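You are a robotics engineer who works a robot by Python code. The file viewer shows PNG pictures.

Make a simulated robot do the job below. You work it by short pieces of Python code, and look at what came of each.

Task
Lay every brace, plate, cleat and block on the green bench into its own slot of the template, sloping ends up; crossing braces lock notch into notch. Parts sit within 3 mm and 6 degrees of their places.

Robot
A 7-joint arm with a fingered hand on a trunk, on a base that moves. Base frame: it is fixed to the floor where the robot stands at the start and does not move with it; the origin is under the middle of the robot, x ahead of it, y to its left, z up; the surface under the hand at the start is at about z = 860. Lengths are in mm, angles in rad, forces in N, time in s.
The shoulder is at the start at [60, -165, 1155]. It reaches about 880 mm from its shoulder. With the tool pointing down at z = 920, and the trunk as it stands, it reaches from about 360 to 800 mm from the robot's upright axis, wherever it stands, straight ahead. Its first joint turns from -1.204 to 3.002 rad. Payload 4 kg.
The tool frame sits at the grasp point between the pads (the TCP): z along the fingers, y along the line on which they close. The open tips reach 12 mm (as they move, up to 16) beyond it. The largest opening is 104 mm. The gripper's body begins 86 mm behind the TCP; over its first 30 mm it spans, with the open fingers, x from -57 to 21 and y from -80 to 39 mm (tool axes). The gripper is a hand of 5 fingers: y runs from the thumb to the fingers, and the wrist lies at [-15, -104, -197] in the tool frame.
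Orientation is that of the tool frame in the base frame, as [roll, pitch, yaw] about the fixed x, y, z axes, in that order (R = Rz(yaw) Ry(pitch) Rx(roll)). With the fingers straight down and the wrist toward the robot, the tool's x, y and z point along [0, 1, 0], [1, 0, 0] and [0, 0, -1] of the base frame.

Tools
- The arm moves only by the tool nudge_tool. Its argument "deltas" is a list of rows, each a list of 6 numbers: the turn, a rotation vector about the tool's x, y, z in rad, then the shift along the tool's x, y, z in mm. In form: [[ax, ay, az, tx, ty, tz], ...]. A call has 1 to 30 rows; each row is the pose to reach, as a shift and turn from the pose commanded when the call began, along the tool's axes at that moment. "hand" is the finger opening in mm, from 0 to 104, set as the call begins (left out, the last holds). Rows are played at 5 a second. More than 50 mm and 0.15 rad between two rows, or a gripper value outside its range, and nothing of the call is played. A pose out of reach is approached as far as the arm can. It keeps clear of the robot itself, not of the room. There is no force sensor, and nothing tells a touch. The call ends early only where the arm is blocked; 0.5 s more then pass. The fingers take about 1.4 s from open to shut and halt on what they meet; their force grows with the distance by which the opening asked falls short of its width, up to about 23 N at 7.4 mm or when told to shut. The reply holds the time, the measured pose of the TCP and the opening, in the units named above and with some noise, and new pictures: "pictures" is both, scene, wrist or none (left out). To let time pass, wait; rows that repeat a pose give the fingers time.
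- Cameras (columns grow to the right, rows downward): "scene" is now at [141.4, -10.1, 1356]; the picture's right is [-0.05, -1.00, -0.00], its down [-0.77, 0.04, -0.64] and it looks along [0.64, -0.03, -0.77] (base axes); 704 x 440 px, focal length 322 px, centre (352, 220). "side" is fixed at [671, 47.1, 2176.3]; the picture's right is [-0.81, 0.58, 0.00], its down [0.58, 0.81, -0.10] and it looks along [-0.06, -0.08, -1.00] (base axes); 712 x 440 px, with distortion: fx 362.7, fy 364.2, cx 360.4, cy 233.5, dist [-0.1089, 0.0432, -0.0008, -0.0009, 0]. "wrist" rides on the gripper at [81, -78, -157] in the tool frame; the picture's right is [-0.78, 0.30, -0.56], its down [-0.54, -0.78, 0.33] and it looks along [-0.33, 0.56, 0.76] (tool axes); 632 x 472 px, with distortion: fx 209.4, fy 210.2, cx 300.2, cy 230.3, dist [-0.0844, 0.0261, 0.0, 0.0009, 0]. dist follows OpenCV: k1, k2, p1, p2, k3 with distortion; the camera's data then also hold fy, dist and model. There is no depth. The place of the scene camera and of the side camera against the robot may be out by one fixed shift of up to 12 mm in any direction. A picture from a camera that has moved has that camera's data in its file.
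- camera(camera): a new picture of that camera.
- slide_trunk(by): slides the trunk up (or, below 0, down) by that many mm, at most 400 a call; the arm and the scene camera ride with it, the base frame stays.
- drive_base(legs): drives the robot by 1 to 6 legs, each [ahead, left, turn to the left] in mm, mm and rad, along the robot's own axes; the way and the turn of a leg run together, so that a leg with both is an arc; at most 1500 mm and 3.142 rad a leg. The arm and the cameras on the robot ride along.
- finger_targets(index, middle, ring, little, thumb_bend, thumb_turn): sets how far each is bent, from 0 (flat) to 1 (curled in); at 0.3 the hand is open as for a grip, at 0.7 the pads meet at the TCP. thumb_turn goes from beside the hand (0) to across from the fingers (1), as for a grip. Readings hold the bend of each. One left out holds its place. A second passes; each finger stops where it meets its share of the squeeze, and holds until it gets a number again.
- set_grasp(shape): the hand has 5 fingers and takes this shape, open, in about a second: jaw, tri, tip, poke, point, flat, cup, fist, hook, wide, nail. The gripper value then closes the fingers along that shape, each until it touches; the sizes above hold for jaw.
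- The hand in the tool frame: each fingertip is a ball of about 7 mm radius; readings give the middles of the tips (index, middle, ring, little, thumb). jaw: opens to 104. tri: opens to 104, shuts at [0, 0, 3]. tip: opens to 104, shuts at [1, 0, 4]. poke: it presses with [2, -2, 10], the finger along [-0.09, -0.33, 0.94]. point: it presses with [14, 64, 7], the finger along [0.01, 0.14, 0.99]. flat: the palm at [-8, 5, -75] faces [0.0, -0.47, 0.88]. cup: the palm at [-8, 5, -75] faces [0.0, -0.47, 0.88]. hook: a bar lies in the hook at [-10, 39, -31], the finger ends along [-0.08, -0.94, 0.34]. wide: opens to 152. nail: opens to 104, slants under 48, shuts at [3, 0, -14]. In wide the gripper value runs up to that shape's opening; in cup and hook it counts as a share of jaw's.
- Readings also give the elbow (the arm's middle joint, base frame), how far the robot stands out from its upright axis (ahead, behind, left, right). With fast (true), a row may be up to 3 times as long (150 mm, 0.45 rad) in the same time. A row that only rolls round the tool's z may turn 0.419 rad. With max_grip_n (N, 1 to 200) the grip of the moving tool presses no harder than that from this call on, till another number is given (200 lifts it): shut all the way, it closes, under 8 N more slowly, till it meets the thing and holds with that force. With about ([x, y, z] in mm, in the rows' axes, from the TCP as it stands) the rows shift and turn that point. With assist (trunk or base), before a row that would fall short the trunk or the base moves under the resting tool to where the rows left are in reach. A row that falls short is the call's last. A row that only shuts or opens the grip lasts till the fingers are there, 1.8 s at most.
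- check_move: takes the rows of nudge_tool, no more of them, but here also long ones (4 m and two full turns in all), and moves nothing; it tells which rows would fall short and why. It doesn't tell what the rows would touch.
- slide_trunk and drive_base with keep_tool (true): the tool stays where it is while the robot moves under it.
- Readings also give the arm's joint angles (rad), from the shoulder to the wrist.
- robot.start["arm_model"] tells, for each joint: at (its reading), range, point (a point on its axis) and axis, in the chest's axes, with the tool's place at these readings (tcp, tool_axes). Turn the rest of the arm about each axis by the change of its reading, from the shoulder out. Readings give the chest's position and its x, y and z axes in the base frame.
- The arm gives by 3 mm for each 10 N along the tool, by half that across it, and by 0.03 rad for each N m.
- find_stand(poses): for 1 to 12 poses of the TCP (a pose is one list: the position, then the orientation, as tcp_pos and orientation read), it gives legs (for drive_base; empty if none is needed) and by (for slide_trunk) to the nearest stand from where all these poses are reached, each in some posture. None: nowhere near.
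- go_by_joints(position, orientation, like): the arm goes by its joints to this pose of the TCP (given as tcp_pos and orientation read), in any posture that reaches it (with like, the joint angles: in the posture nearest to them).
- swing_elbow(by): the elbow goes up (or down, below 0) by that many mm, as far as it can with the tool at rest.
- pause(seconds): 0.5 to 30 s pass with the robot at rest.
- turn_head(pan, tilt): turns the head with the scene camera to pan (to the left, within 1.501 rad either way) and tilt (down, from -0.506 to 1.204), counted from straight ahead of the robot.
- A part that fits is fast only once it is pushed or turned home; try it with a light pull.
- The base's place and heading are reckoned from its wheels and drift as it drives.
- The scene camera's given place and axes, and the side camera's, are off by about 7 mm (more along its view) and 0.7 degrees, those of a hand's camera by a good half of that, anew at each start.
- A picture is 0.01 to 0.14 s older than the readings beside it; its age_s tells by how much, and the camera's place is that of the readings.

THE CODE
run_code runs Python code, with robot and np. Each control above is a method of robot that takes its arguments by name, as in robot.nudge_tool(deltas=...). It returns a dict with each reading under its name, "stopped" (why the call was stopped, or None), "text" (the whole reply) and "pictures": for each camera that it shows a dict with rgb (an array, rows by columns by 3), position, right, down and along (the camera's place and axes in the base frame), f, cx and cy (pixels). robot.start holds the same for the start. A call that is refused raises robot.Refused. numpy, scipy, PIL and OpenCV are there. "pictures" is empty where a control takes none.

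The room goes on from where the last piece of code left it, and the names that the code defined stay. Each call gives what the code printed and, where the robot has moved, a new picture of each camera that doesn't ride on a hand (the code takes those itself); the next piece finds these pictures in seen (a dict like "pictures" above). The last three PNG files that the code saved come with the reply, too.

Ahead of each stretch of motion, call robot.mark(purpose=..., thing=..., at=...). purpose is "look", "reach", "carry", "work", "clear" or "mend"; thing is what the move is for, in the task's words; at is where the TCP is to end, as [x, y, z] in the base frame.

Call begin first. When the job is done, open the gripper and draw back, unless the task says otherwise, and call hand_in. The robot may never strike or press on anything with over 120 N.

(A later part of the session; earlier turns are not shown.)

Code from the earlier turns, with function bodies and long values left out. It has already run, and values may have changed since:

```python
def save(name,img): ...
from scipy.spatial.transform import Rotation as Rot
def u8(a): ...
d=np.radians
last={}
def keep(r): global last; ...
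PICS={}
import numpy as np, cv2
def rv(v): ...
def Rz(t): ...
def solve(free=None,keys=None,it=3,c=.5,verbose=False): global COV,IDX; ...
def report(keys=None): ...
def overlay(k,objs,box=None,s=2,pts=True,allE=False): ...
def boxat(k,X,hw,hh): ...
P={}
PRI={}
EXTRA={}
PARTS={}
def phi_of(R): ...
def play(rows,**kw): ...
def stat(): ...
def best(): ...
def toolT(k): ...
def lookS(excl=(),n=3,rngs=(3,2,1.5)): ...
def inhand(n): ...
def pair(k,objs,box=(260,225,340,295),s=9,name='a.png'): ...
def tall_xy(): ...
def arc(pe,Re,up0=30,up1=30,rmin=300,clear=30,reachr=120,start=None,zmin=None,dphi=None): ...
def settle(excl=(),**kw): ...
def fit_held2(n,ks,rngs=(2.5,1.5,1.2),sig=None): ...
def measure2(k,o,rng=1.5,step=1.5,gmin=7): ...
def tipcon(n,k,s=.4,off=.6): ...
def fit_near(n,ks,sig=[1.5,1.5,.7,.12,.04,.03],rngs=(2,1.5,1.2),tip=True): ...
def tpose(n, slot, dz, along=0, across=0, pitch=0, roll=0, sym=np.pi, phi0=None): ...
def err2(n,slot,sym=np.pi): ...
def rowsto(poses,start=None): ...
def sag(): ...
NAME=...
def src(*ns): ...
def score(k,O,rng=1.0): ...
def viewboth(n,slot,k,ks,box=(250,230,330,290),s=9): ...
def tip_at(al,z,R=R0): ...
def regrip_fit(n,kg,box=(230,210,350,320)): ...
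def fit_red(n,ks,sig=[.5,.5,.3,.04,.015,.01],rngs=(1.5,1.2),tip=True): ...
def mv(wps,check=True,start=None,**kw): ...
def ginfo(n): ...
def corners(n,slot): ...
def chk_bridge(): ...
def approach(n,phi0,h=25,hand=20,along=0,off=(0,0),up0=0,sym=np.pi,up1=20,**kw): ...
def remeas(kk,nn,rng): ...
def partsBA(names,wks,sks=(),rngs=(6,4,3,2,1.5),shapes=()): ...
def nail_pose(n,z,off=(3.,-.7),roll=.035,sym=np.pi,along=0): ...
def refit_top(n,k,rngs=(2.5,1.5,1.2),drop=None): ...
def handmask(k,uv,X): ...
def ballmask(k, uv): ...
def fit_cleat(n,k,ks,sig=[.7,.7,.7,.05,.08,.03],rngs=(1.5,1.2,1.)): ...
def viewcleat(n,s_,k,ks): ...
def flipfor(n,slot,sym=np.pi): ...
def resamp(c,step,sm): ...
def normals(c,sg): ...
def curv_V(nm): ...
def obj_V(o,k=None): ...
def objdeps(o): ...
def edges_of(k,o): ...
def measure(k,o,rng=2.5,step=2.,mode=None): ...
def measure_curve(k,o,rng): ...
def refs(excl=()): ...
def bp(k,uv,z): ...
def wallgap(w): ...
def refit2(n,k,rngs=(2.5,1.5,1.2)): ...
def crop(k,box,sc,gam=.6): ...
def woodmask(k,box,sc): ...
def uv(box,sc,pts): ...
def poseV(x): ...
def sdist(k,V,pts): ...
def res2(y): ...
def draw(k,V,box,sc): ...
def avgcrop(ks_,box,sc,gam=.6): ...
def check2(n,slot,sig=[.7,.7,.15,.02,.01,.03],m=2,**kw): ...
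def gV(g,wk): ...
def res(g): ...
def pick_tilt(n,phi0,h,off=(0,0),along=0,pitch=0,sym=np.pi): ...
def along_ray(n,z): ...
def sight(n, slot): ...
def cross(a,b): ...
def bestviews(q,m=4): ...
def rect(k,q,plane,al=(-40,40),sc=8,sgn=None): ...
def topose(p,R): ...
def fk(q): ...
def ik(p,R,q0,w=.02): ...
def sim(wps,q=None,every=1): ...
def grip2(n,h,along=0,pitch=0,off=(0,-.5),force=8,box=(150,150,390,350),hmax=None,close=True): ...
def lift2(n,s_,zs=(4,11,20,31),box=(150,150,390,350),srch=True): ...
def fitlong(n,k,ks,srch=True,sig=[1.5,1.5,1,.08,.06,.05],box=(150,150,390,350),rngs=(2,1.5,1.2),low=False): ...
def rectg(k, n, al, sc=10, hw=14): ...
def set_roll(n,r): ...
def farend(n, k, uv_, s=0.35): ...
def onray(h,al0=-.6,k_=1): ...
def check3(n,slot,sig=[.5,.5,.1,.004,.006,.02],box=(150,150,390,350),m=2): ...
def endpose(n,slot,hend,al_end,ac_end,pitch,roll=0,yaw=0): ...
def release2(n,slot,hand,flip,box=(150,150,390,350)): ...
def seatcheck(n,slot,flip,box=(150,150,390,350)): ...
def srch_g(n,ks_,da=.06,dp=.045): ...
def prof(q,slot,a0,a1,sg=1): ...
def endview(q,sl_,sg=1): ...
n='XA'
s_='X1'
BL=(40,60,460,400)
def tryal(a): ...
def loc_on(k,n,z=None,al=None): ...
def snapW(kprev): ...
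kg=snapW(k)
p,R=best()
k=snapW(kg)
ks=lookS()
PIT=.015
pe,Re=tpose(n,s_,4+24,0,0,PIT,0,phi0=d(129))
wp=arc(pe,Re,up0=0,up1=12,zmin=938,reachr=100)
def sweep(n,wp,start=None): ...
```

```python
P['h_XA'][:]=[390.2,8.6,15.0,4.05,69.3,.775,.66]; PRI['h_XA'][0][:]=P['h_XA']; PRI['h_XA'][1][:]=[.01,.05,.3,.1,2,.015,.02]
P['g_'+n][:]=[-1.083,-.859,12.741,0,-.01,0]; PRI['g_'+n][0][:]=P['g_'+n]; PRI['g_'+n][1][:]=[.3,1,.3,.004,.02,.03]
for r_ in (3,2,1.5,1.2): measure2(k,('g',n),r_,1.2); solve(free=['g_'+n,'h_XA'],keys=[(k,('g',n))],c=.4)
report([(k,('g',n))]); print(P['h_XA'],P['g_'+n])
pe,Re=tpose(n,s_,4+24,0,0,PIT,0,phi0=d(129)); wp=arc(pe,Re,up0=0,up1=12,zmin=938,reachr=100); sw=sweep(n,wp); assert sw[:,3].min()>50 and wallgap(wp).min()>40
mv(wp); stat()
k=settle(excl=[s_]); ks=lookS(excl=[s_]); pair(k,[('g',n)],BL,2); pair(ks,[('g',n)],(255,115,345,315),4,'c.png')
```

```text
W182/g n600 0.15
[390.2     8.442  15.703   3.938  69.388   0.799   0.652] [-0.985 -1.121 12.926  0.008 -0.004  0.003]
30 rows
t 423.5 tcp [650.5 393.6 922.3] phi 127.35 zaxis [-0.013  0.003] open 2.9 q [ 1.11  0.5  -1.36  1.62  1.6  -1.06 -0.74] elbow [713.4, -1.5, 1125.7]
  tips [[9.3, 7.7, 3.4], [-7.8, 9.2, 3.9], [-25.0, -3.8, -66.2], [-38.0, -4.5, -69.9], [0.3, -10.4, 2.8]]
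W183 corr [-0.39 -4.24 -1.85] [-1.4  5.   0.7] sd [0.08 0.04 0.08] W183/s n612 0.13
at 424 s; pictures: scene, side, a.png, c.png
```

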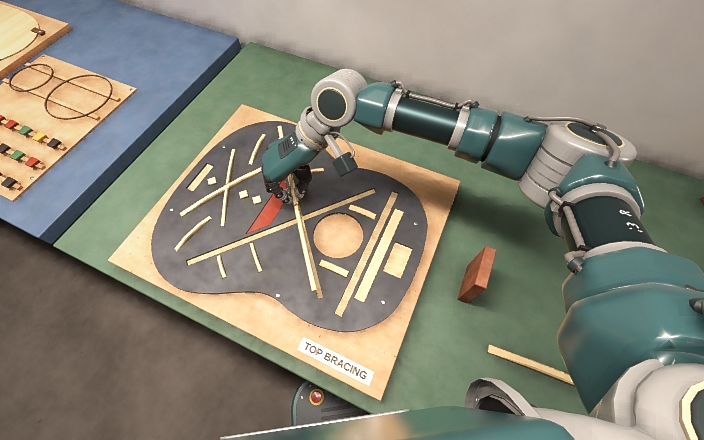

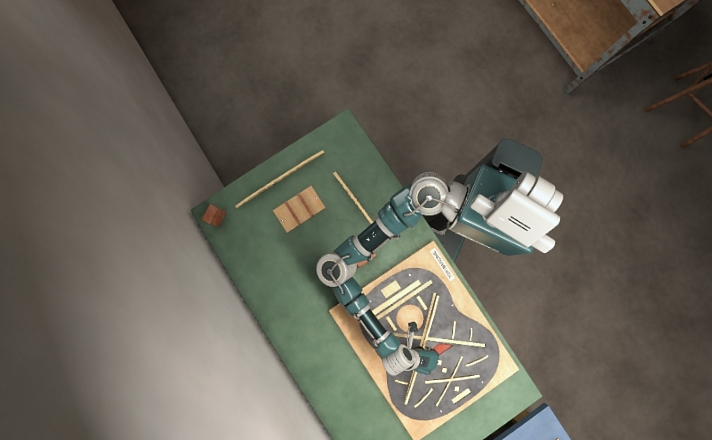

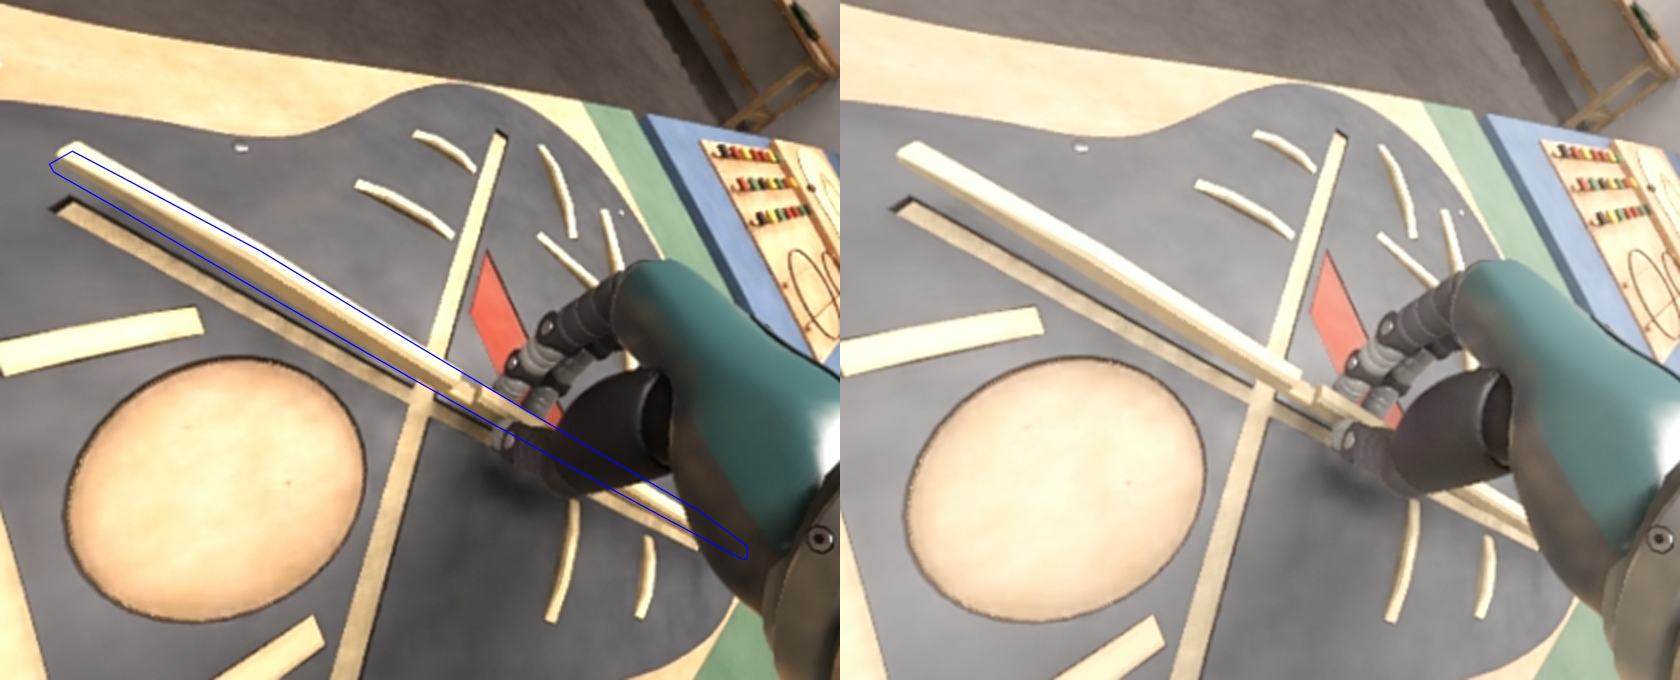

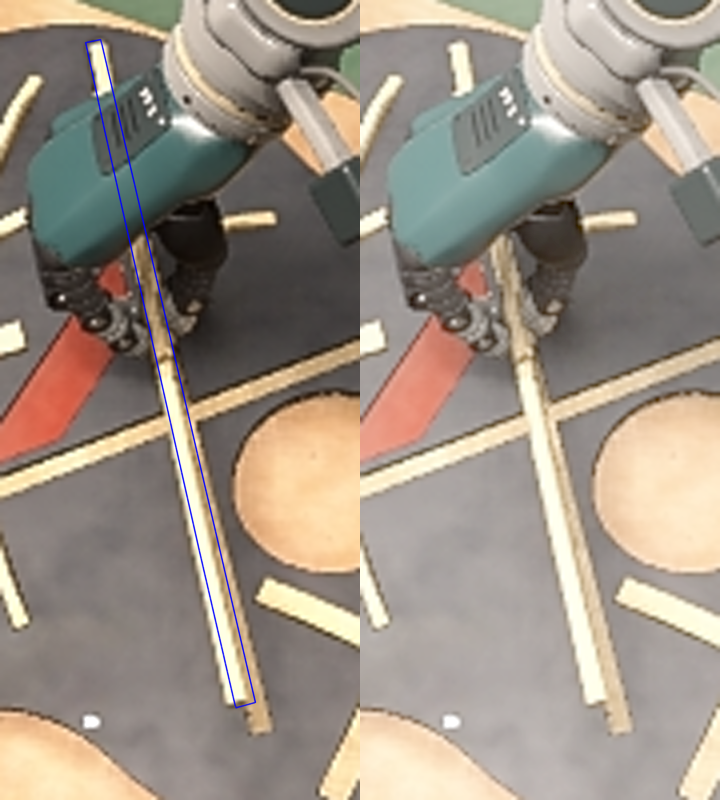

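```python
P['h_XA'][:]=[390.2,8.5,15.3,4.0,69.4,.795,.655]
P['g_'+n][5]+=.025
def fitboth(n,k,ks,sig=[.4,1,.5,.01,.02,.03],rngs=(3,2,1.5,1.2)): fit_near(n,[k,ks],sig=sig,rngs=rngs,tip=False)
fitboth(n,k,ks); e=err2(n,s_); print(sight(n,s_))
def ends(n,slot,k,ks,name='c.png'):
    V=obj_V(('g',n),k); Rt,pt=toolT(k); xs=(V-pt)@Rt[:,0]; ne=V[np.argsort(-xs)[:4]].mean(0); fe=V[np.argsort(xs)[:4]].mean(0)
    def two(q,X,hh,sc):
        b=boxat(q,X,hh,hh)
        if b[0]<0 or b[1]<0 or b[2]>PICS[q]['rgb'].shape[1] or b[3]>PICS[q]['rgb'].shape[0] or b[2]-b[0]!=2*hh or b[3]-b[1]!=2*hh: return np.zeros((4*hh*sc,2*hh*sc,3),np.uint8)
        return np.vstack([overlay(q,[('g',n),('s',slot)],b,sc),u8(255*(overlay(q,[],b,sc)/255.)**.7)])
    save(name,np.hstack([two(k,ne,15,12),two(k,fe,15,12),two(ks,ne,12,15),two(ks,fe,12,15)]))
ends(n,s_,k,ks); pair(k,[('g',n)],BL,2)
```

```text
in hand [-0.73 -0.62 13.84] rot [ 5.  9. -1.] sd [0.17 0.13 0.24] [5. 2. 1.] W183/g n632 0.21; S120/g n245 0.25
ERR along -5.97 across 0.95 (ends +5.90/--4.00) h 27.96 (ends 31.91/24.00) yaw 25.3 pitch -20 roll -8
[0.68  0.494]
at 424 s; pictures: c.png, a.png
```

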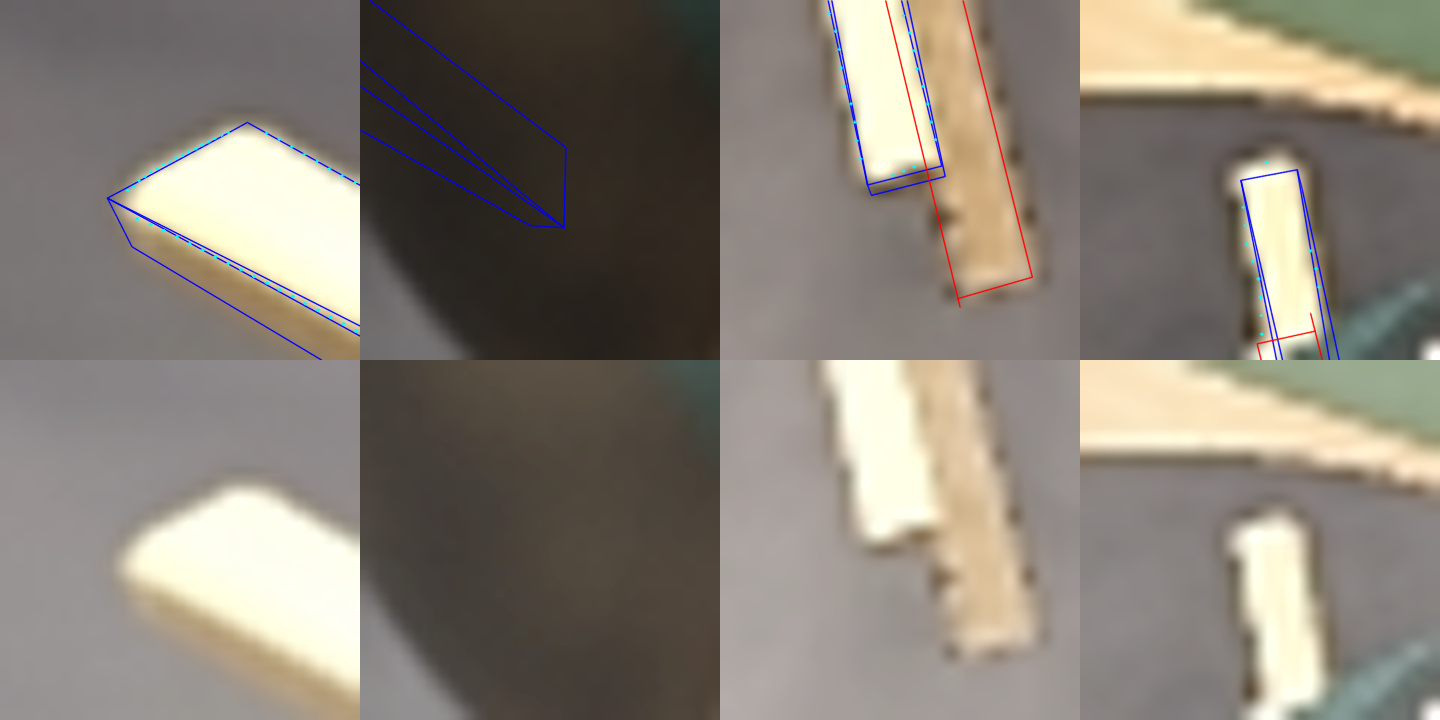

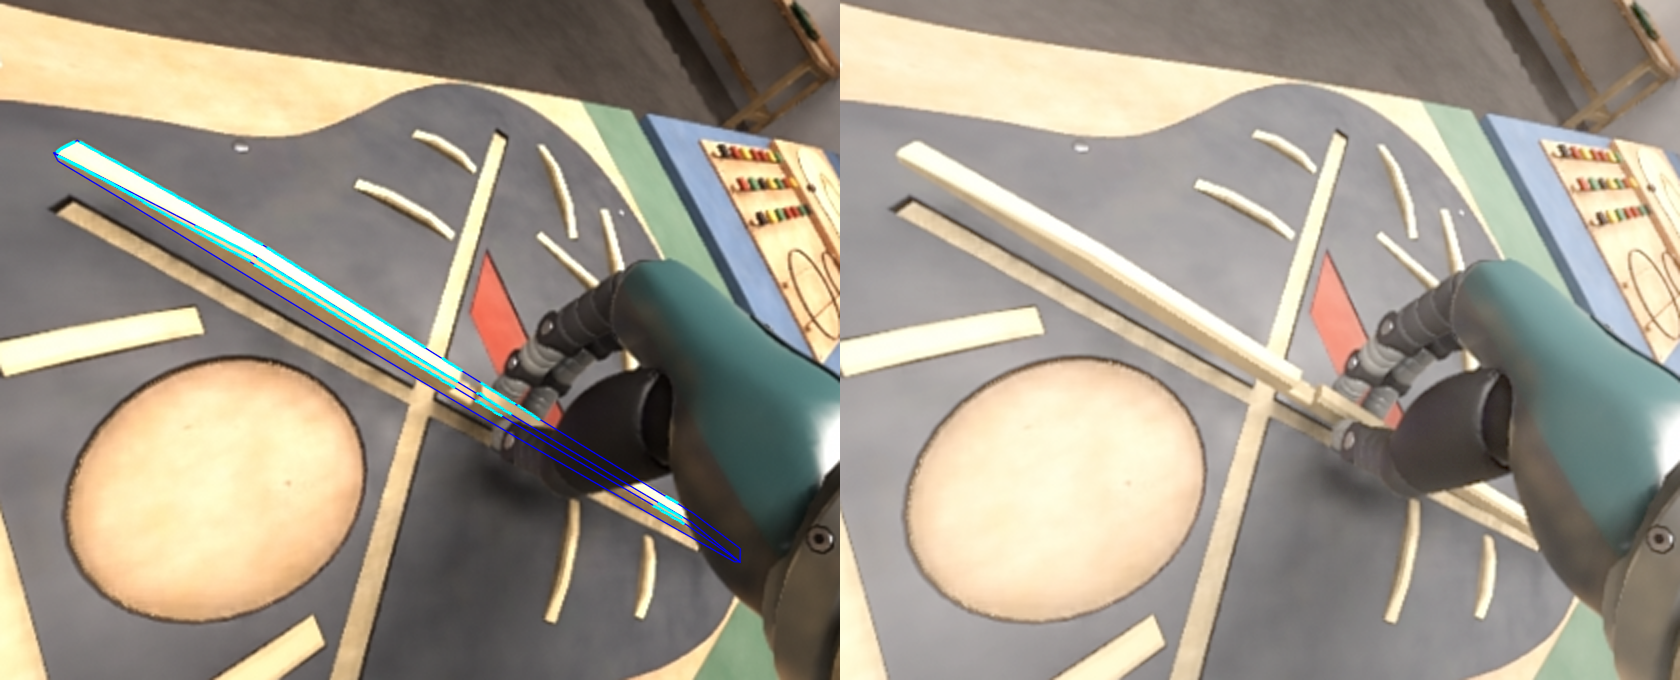

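```python
PIT=.02
p,R=best(); t2=endpose(n,s_,8.0,-1.2,-.8,PIT,.02,-.004); w=Rot.from_matrix(R.T@t2[1]).as_rotvec(); print(t2[0]-p,w)
play(rowsto([(p+(t2[0]-p)*[a,a,b],R@rv(a*w)) for a,b in ((.2,.05),(.55,.2),(.85,.42),(1,.65),(1,.87),(1,1))])); stat()
def check4(n,slot,sig=[.4,.7,.3,.006,.012,.02],rngs=(3,2,1.5,1.2),box=None):
    k=settle(excl=[slot]); ks=lookS(excl=[slot]); g=P['g_'+n].copy(); fitboth(n,k,ks,sig,rngs); e=err2(n,slot); ends(n,slot,k,ks)
    save('b.png',np.vstack([endview(k,slot)])); print('dg',(P['g_'+n]-g).round(3),'sag',sag().round(1))
    if box: pair(k,[('g',n)],box,2)
    return k,ks,e
k,ks,e=check4(n,s_)
```

```text
[ -3.813  -3.848 -16.105] [ 0.028 -0.04  -0.03 ]
t 425.5 tcp [645.9 388.5 906.3] phi 128.87 zaxis [0.037 0.005] open 2.9 q [ 1.09  0.51 -1.38  1.64  1.54 -1.04 -0.74] elbow [713.3, -4.4, 1122.6]
  tips [[9.3, 7.7, 3.4], [-7.8, 9.2, 3.9], [-25.0, -3.8, -66.2], [-38.0, -4.5, -69.9], [0.3, -10.4, 2.8]]
W184 corr [-1.16 -4.36  0.11] [-1.1  3.5  1.6] sd [0.07 0.03 0.07] W184/s n609 0.12
in hand [-0.93 -0.52 13.97] rot [ 3. 11. -2.] sd [0.17 0.11 0.2 ] [4. 2. 1.] W184/g n632 0.21; S121/g n271 0.34
ERR along -0.67 across -0.10 (ends +-1.06/-0.87) h 11.66 (ends 8.44/14.88) yaw -4.9 pitch 16 roll 20
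dg [-0.193  0.092  0.134 -0.002  0.002 -0.001] sag [-1.1  0.9  1.9]
at 426 s; pictures: scene, side, c.png, b.png
```

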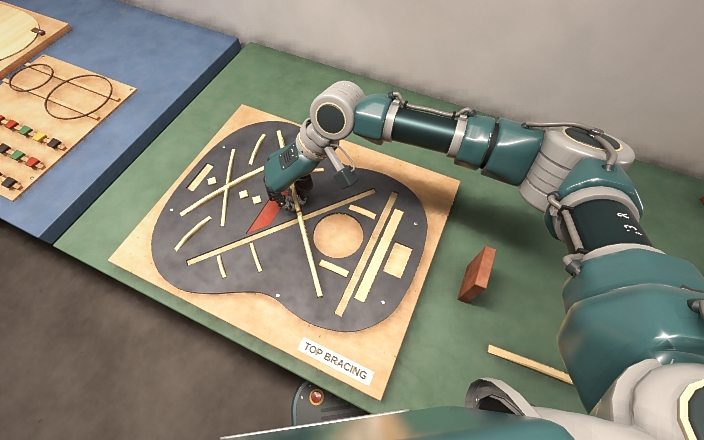

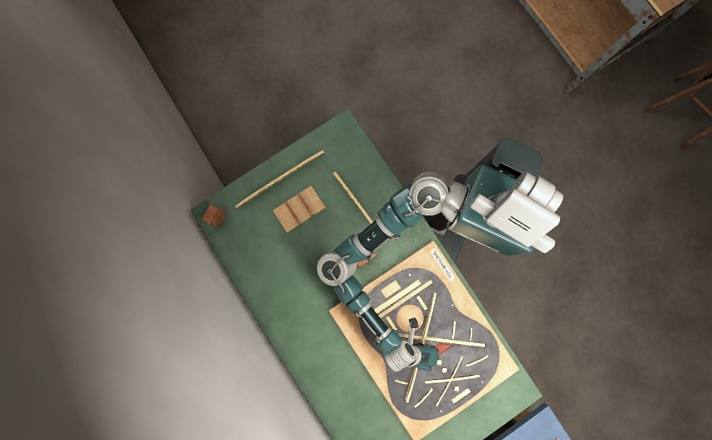

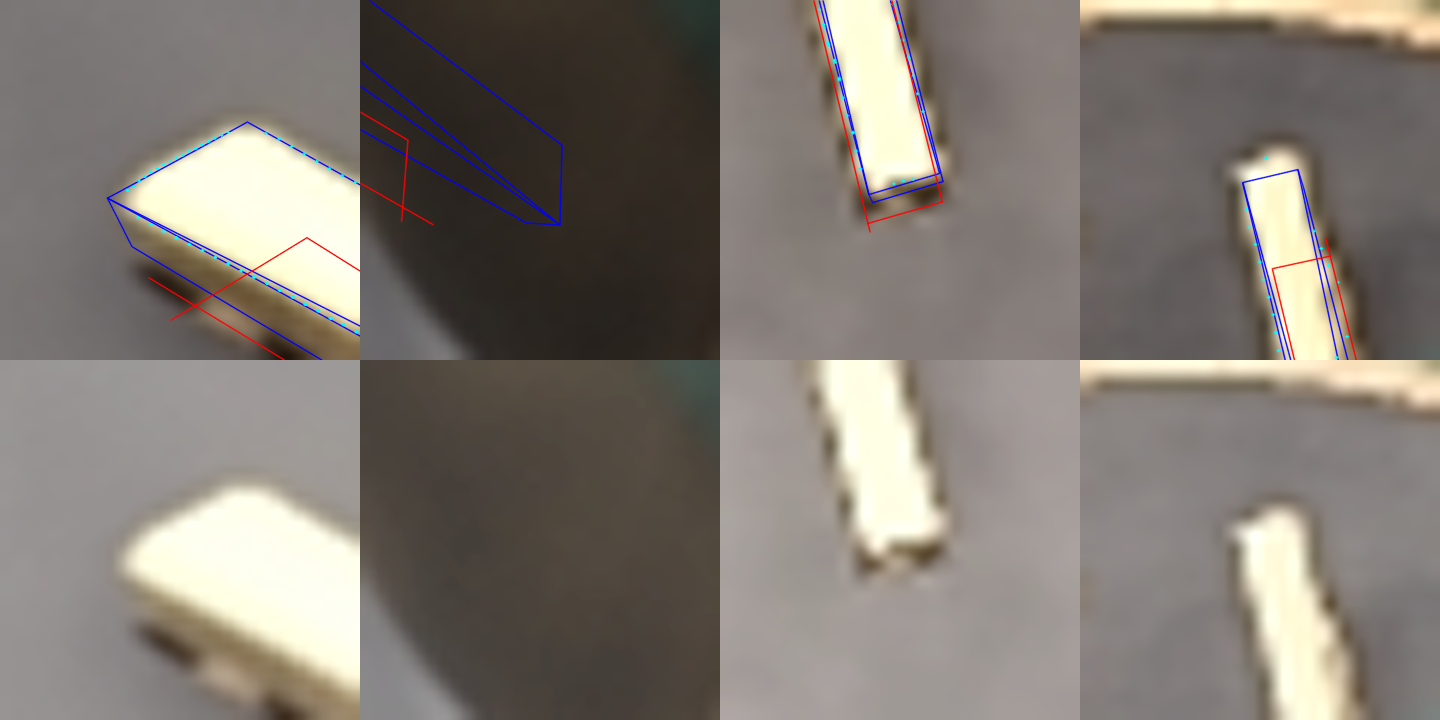

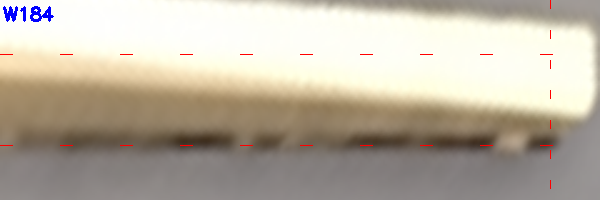

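```python
PIT=.022
ts=[endpose(n,s_,6.0,-1.0,-.8,PIT,.03,-.004),endpose(n,s_,4.2,-1.0,-.5,PIT,.03,-.0025),endpose(n,s_,3.0,-1.0,0,PIT,.03,0),endpose(n,s_,1.9,-.9,.5,PIT,.03,.0025),endpose(n,s_,1.0,-.8,.8,PIT,.03,.004)]
play(rowsto(ts)); stat()
k,ks,e=check4(n,s_)
```

```text
t 427.9 tcp [645.  387.6 899.7] phi 128.73 zaxis [0.047 0.003] open 2.7 q [ 1.09  0.5  -1.39  1.64  1.51 -1.03 -0.74] elbow [711.6, -7.2, 1118.7]
  tips [[9.3, 7.7, 3.4], [-7.8, 9.2, 3.9], [-25.0, -3.8, -66.2], [-38.0, -4.5, -69.9], [0.2, -11.5, 3.0]]
W185 corr [-1.88 -3.36 -1.42] [-0.9  2.9 -0.3] sd [0.07 0.03 0.07] W185/s n590 0.13
in hand [-0.67 -0.57 13.91] rot [  8.  40. -17.] sd [0.17 0.11 0.2 ] [4. 2. 1.] W185/g n688 0.20; S122/g n289 0.40
ERR along -0.65 across -0.47 (ends +-2.85/-1.92) h 4.92 (ends 5.50/4.34) yaw -12.2 pitch -3 roll 34
dg [ 0.258 -0.049 -0.059  0.005  0.028 -0.014] sag [-1.6 -0.5  1.2]
at 428 s; pictures: scene, side, c.png, b.png
```

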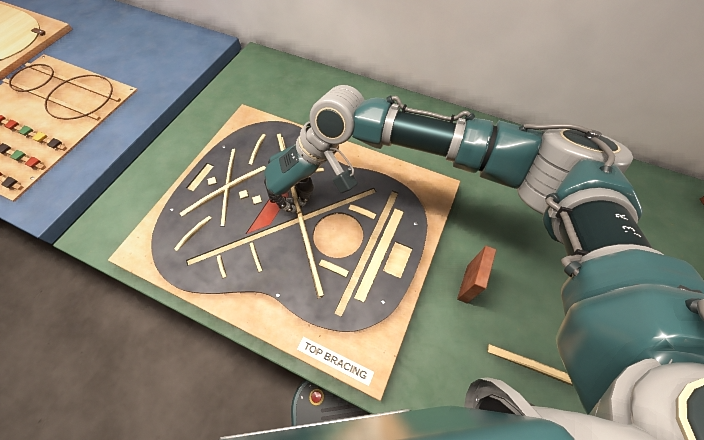

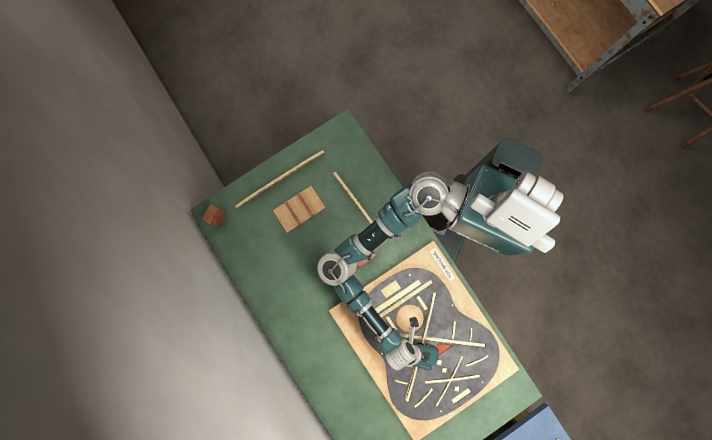

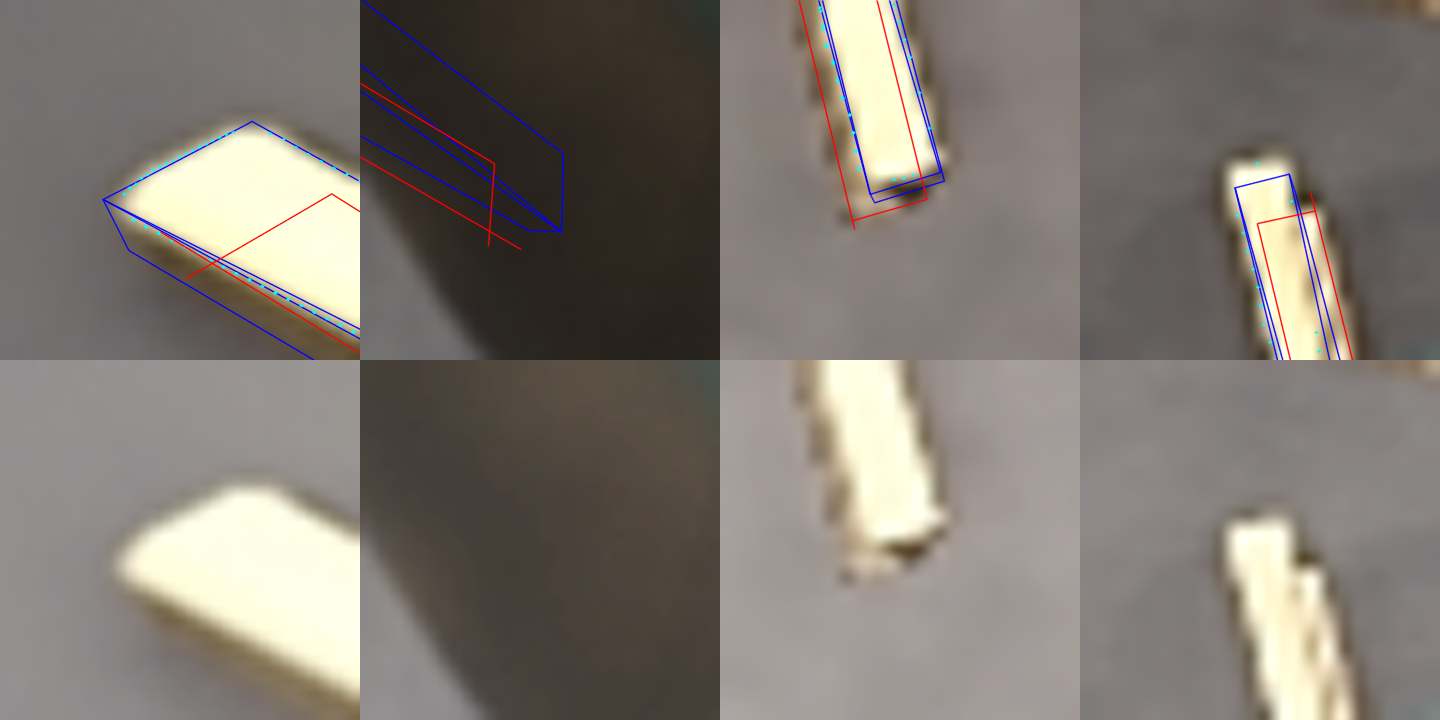

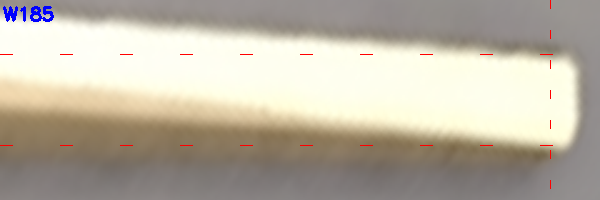

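```python
def relmove(n,slot,steps):
    # steps: (along, across, up, yaw, pitch, roll) about the held part's bottom under the grip, from the pose now
    p,R=best(); Ro=Rz(P['s_'+slot][2]); ex=max([Ro[:,0],-Ro[:,0]],key=lambda a:a@R[:,0]); ey=np.cross([0,0,-1],ex); c=p+R@np.array([0,0,13.]); out=[]
    for a,b,h,yw,pt_,rl in steps:
        Q=rv(np.array([0,0,-yw]))@rv(-ey*pt_)@rv(ex*rl); out.append((c+ex*a+ey*b+[0,0,h]-Q@(c-p),Q@R))
    return rowsto(out)
play(relmove(n,s_,[(0,.2,1.0,.003,0,0),(0,.4,1.4,.007,0,0),(0,.4,1.4,.011,0,0)])); stat()
k,ks,e=check4(n,s_)
```

```text
t 429.1 tcp [645.3 388.1 899.9] phi 128.09 zaxis [0.047 0.001] open 2.7 q [ 1.09  0.5  -1.39  1.65  1.51 -1.03 -0.73] elbow [711.6, -7.2, 1118.7]
  tips [[9.3, 7.7, 3.4], [-7.8, 9.2, 3.9], [-25.0, -3.8, -66.2], [-38.0, -4.5, -69.9], [0.2, -11.5, 3.0]]
W186 corr [-0.83 -3.81 -0.22] [-0.9  3.3  1. ] sd [0.07 0.03 0.07] W186/s n582 0.13
in hand [-0.85 -0.6  14.07] rot [  8.  36. -23.] sd [0.17 0.11 0.2 ] [4. 2. 1.] W186/g n671 0.19; S123/g n289 0.34
ERR along -1.10 across -0.20 (ends +-2.30/-1.89) h 5.46 (ends 5.71/5.22) yaw -10.7 pitch -1 roll 33
dg [-0.183 -0.03   0.162 -0.001 -0.004 -0.007] sag [-1.2 -0.7  0.5]
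at 430 s; pictures: scene, side, c.png, b.png
```

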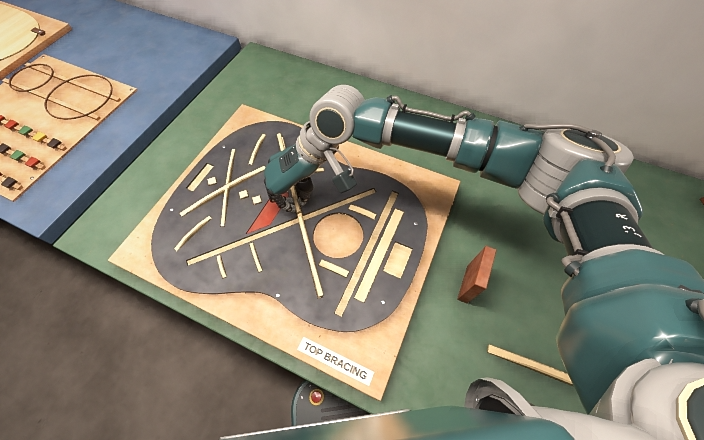

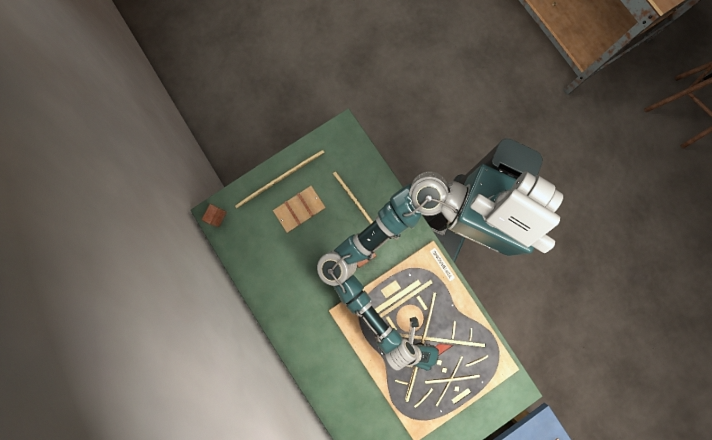

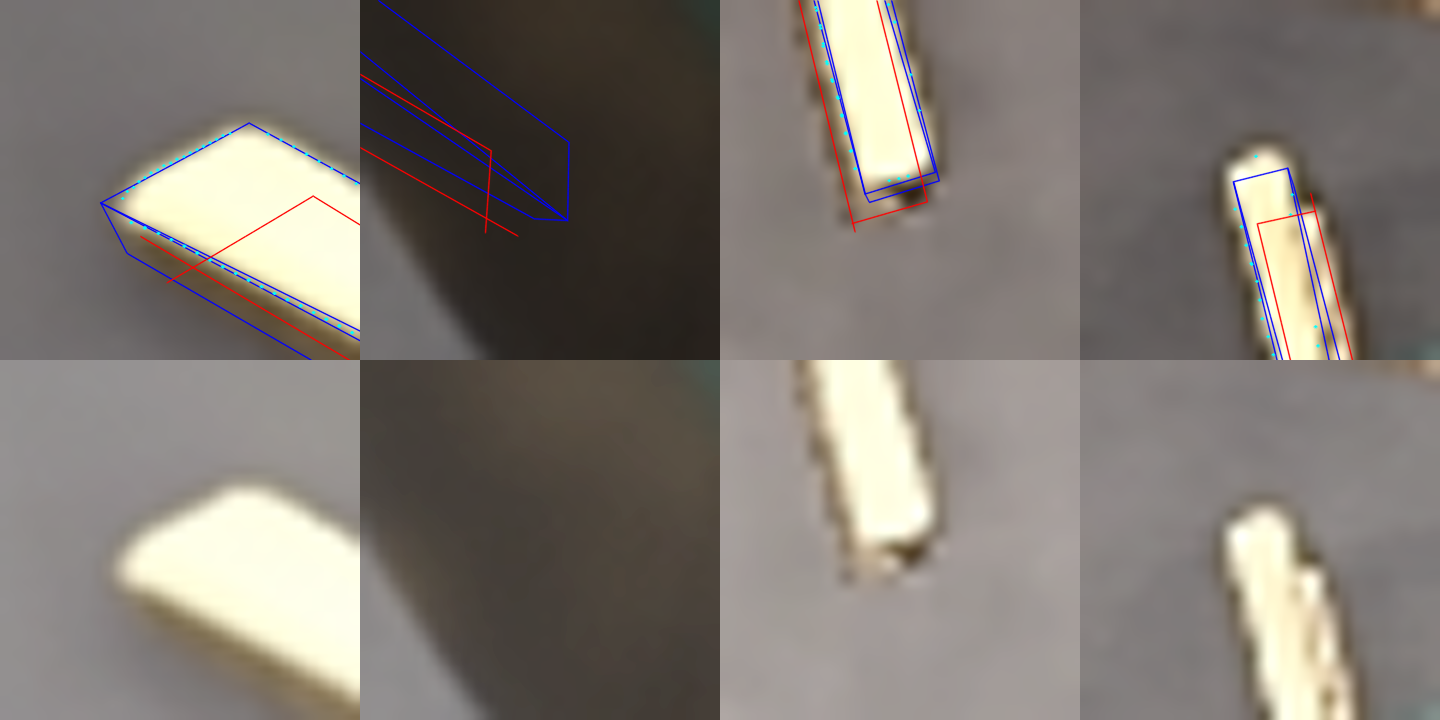

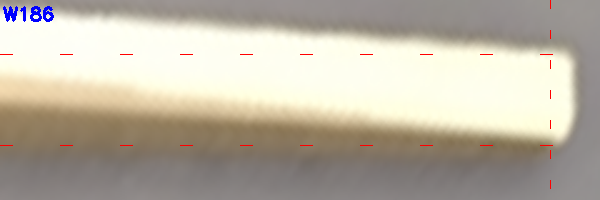

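```python
play(relmove(n,s_,[(0,.1,1.0,.003,0,0),(0,.2,1.4,.007,0,0),(0,.2,1.5,.011,0,0)])); stat()
k,ks,e=check4(n,s_)
```

```text
t 430.6 tcp [646.2 388.2 901.2] phi 127.64 zaxis [0.046 0.001] open 2.6 q [ 1.09  0.51 -1.39  1.65  1.51 -1.02 -0.72] elbow [711.5, -5.2, 1119.5]
  tips [[8.8, 7.6, 4.3], [-7.8, 9.2, 3.9], [-25.0, -3.8, -66.2], [-38.0, -4.5, -69.9], [0.2, -11.5, 3.0]]
W187 corr [-1.   -3.82 -0.92] [-1.4  3.4 -0. ] sd [0.07 0.03 0.07] W187/s n578 0.14
in hand [-1.13 -0.42 14.18] rot [ 10.   8. -22.] sd [0.18 0.11 0.2 ] [4. 2. 1.] W187/g n662 0.20; S124/g n265 0.26
ERR along -1.74 across 0.26 (ends +-0.15/-0.68) h 6.74 (ends 1.79/11.68) yaw -2.1 pitch 25 roll 35
dg [-0.278  0.179  0.102  0.002 -0.028  0.001] sag [ 0.3 -0.9 -0.3]
at 431 s; pictures: scene, side, c.png, b.png
```

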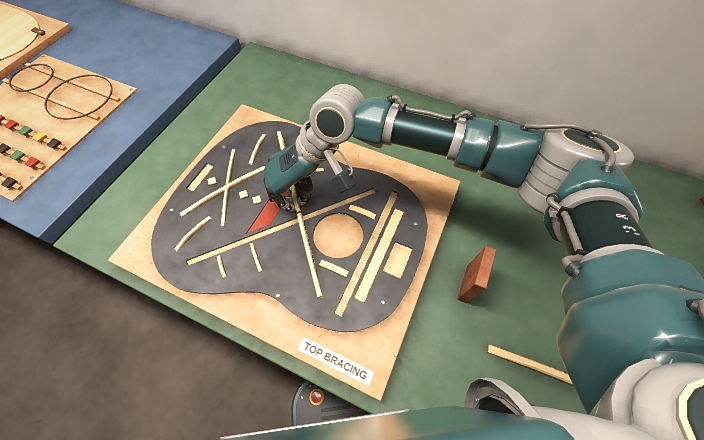

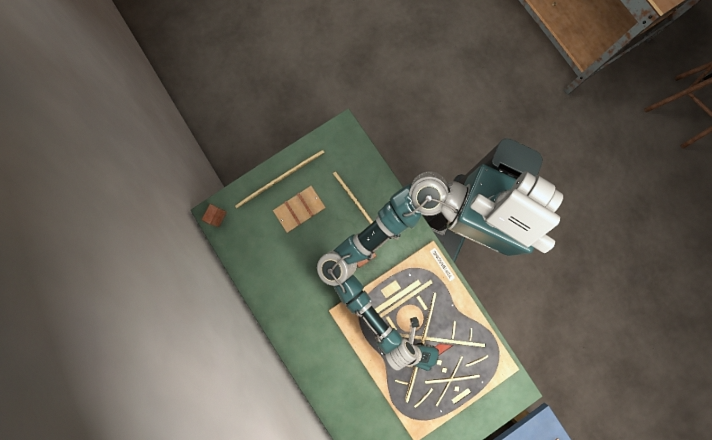

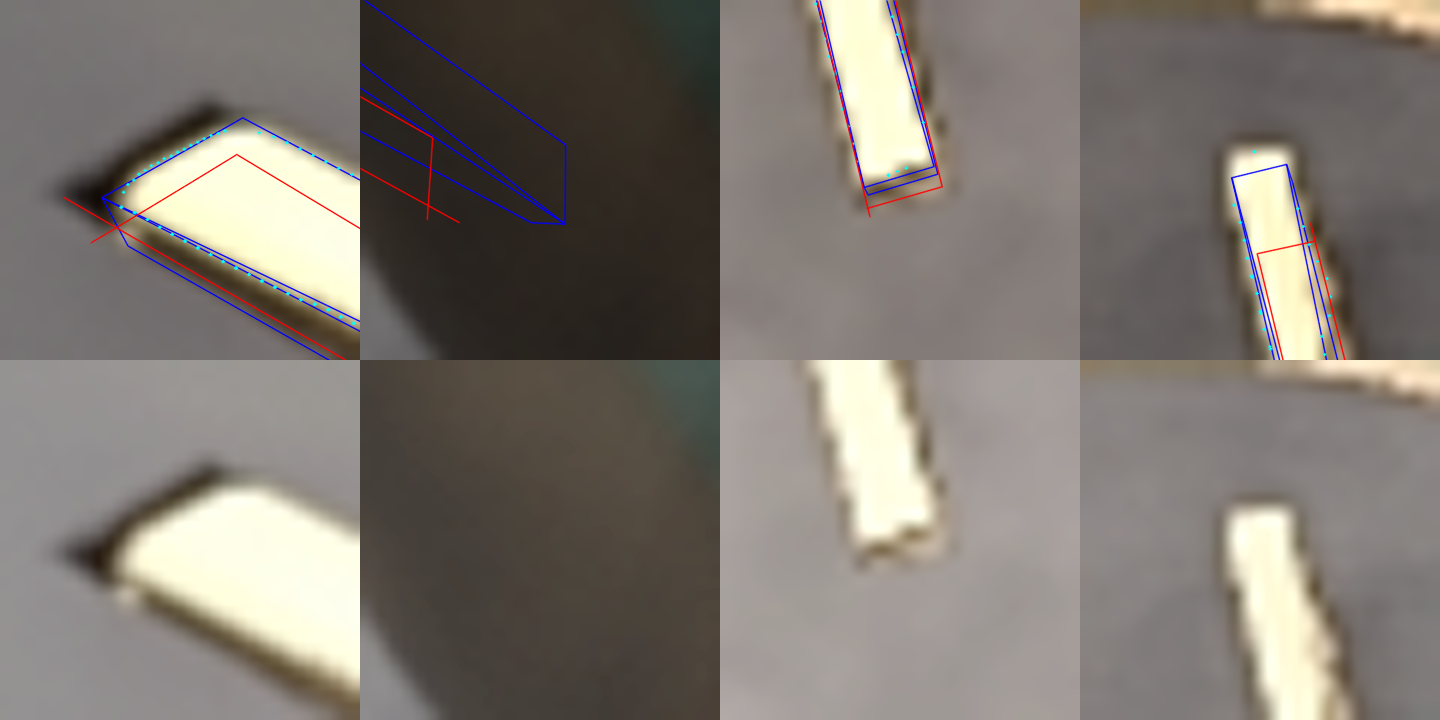

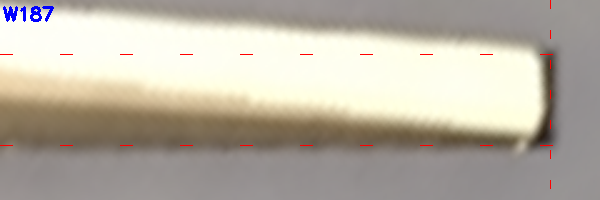

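```python
play(relmove(n,s_,[(.7,-.1,-.5,-.005,0,-.008),(1.5,-.2,-1.1,-.010,0,-.016),(2.1,-.2,-1.6,-.014,0,-.022)])); stat()
k,ks,e=check4(n,s_)
```

```text
t 432.1 tcp [644.7 388.  900. ] phi 128.31 zaxis [0.036 0.02 ] open 2.6 q [ 1.07  0.52 -1.38  1.66  1.52 -1.01 -0.74] elbow [710.0, -10.5, 1117.4]
  tips [[8.8, 7.6, 4.3], [-7.8, 9.2, 3.9], [-25.0, -3.8, -66.2], [-38.0, -4.5, -69.9], [0.7, -10.9, 2.9]]
W188 corr [-1.22 -4.36 -1.32] [-1.4  2.3  1.7] sd [0.07 0.03 0.07] W188/s n578 0.13
in hand [-1.07 -0.38 14.22] rot [  9.  18. -12.] sd [0.18 0.11 0.19] [4. 2. 1.] W188/g n666 0.20; S125/g n267 0.27
ERR along 0.64 across 0.20 (ends +-0.12/-0.52) h 4.88 (ends 1.23/8.53) yaw -1.6 pitch 19 roll 15
dg [ 0.059  0.047  0.048 -0.001  0.01   0.011] sag [ 0.1  0.7 -0.2]
at 433 s; pictures: scene, side, c.png, b.png
```

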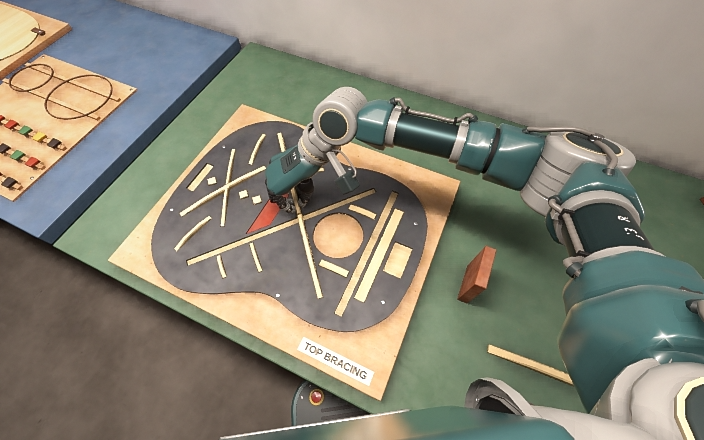

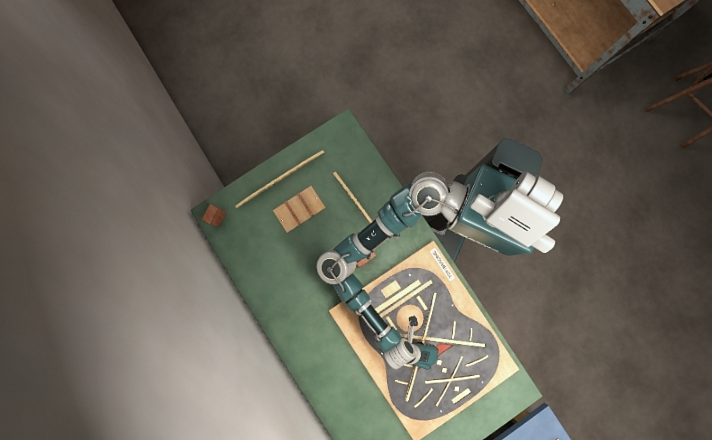

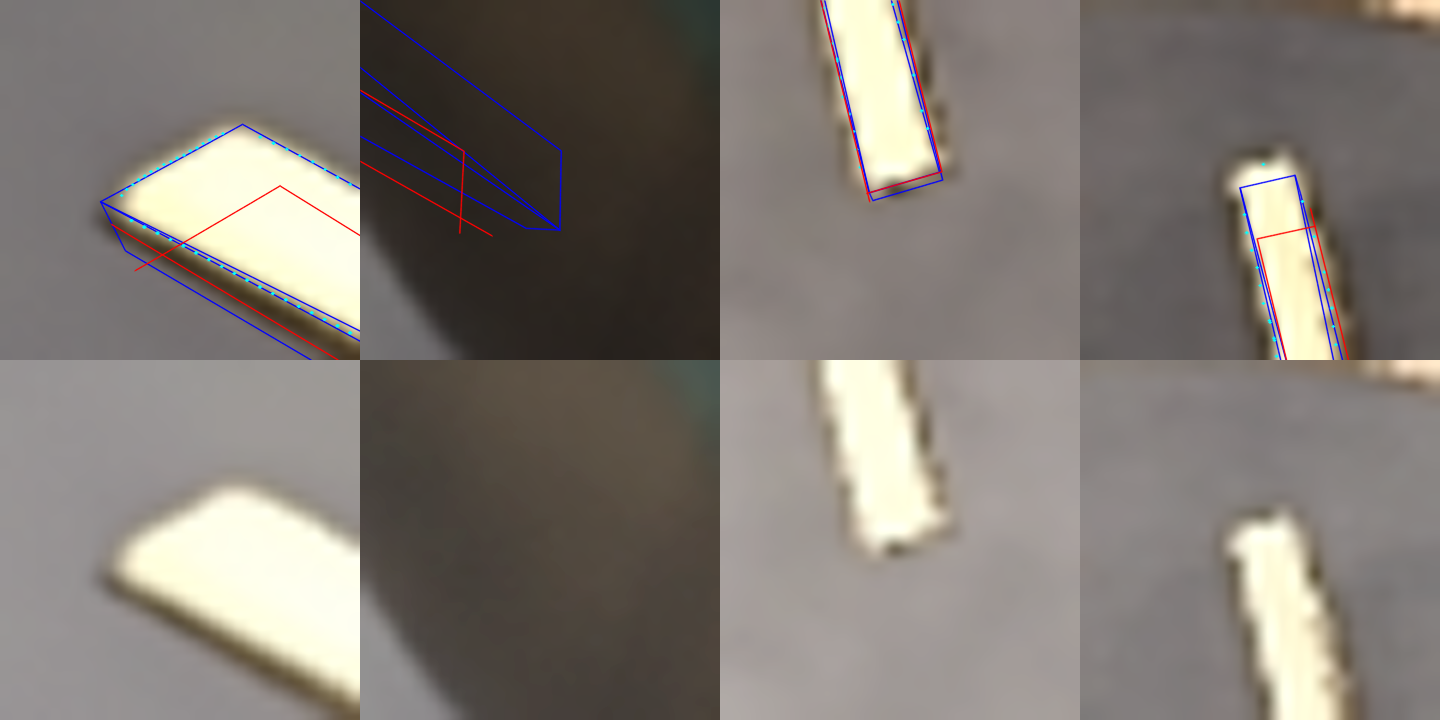

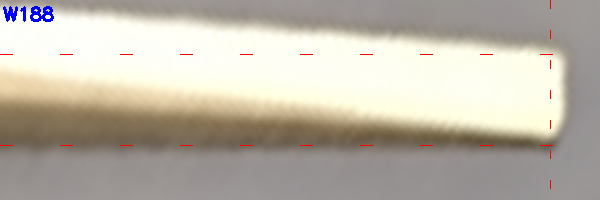

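```python
k,ks=release2(n,s_,12,0,box=(60,80,420,380))
save('b.png',endview(k,s_))
```

```text
t 434.1 tcp [644.8 388.1 899.9] phi 128.31 zaxis [0.036 0.02 ] open 10.2 q [ 1.07  0.52 -1.38  1.66  1.52 -1.01 -0.74] elbow [710.0, -10.5, 1117.4]
  tips [[8.6, 12.6, 4.2], [-7.0, 13.1, 4.1], [-25.6, -7.5, -57.9], [-36.6, -8.5, -64.3], [-0.5, -15.1, 3.7]]
W189 corr [-1.2  -4.36 -1.33] [-1.1  2.3  1.8] sd [0.07 0.03 0.07] W189/s n569 0.13
SEAT XA along 0.97 across -1.38 dz -1.09 (ends 0.39 -2.57) yaw 4 roll -52 sd dz 0.31 end 0.52 W189/p n686 0.23; S126/p n239 0.48
at 435 s; pictures: scene, side, a.png, c.png, b.png
```

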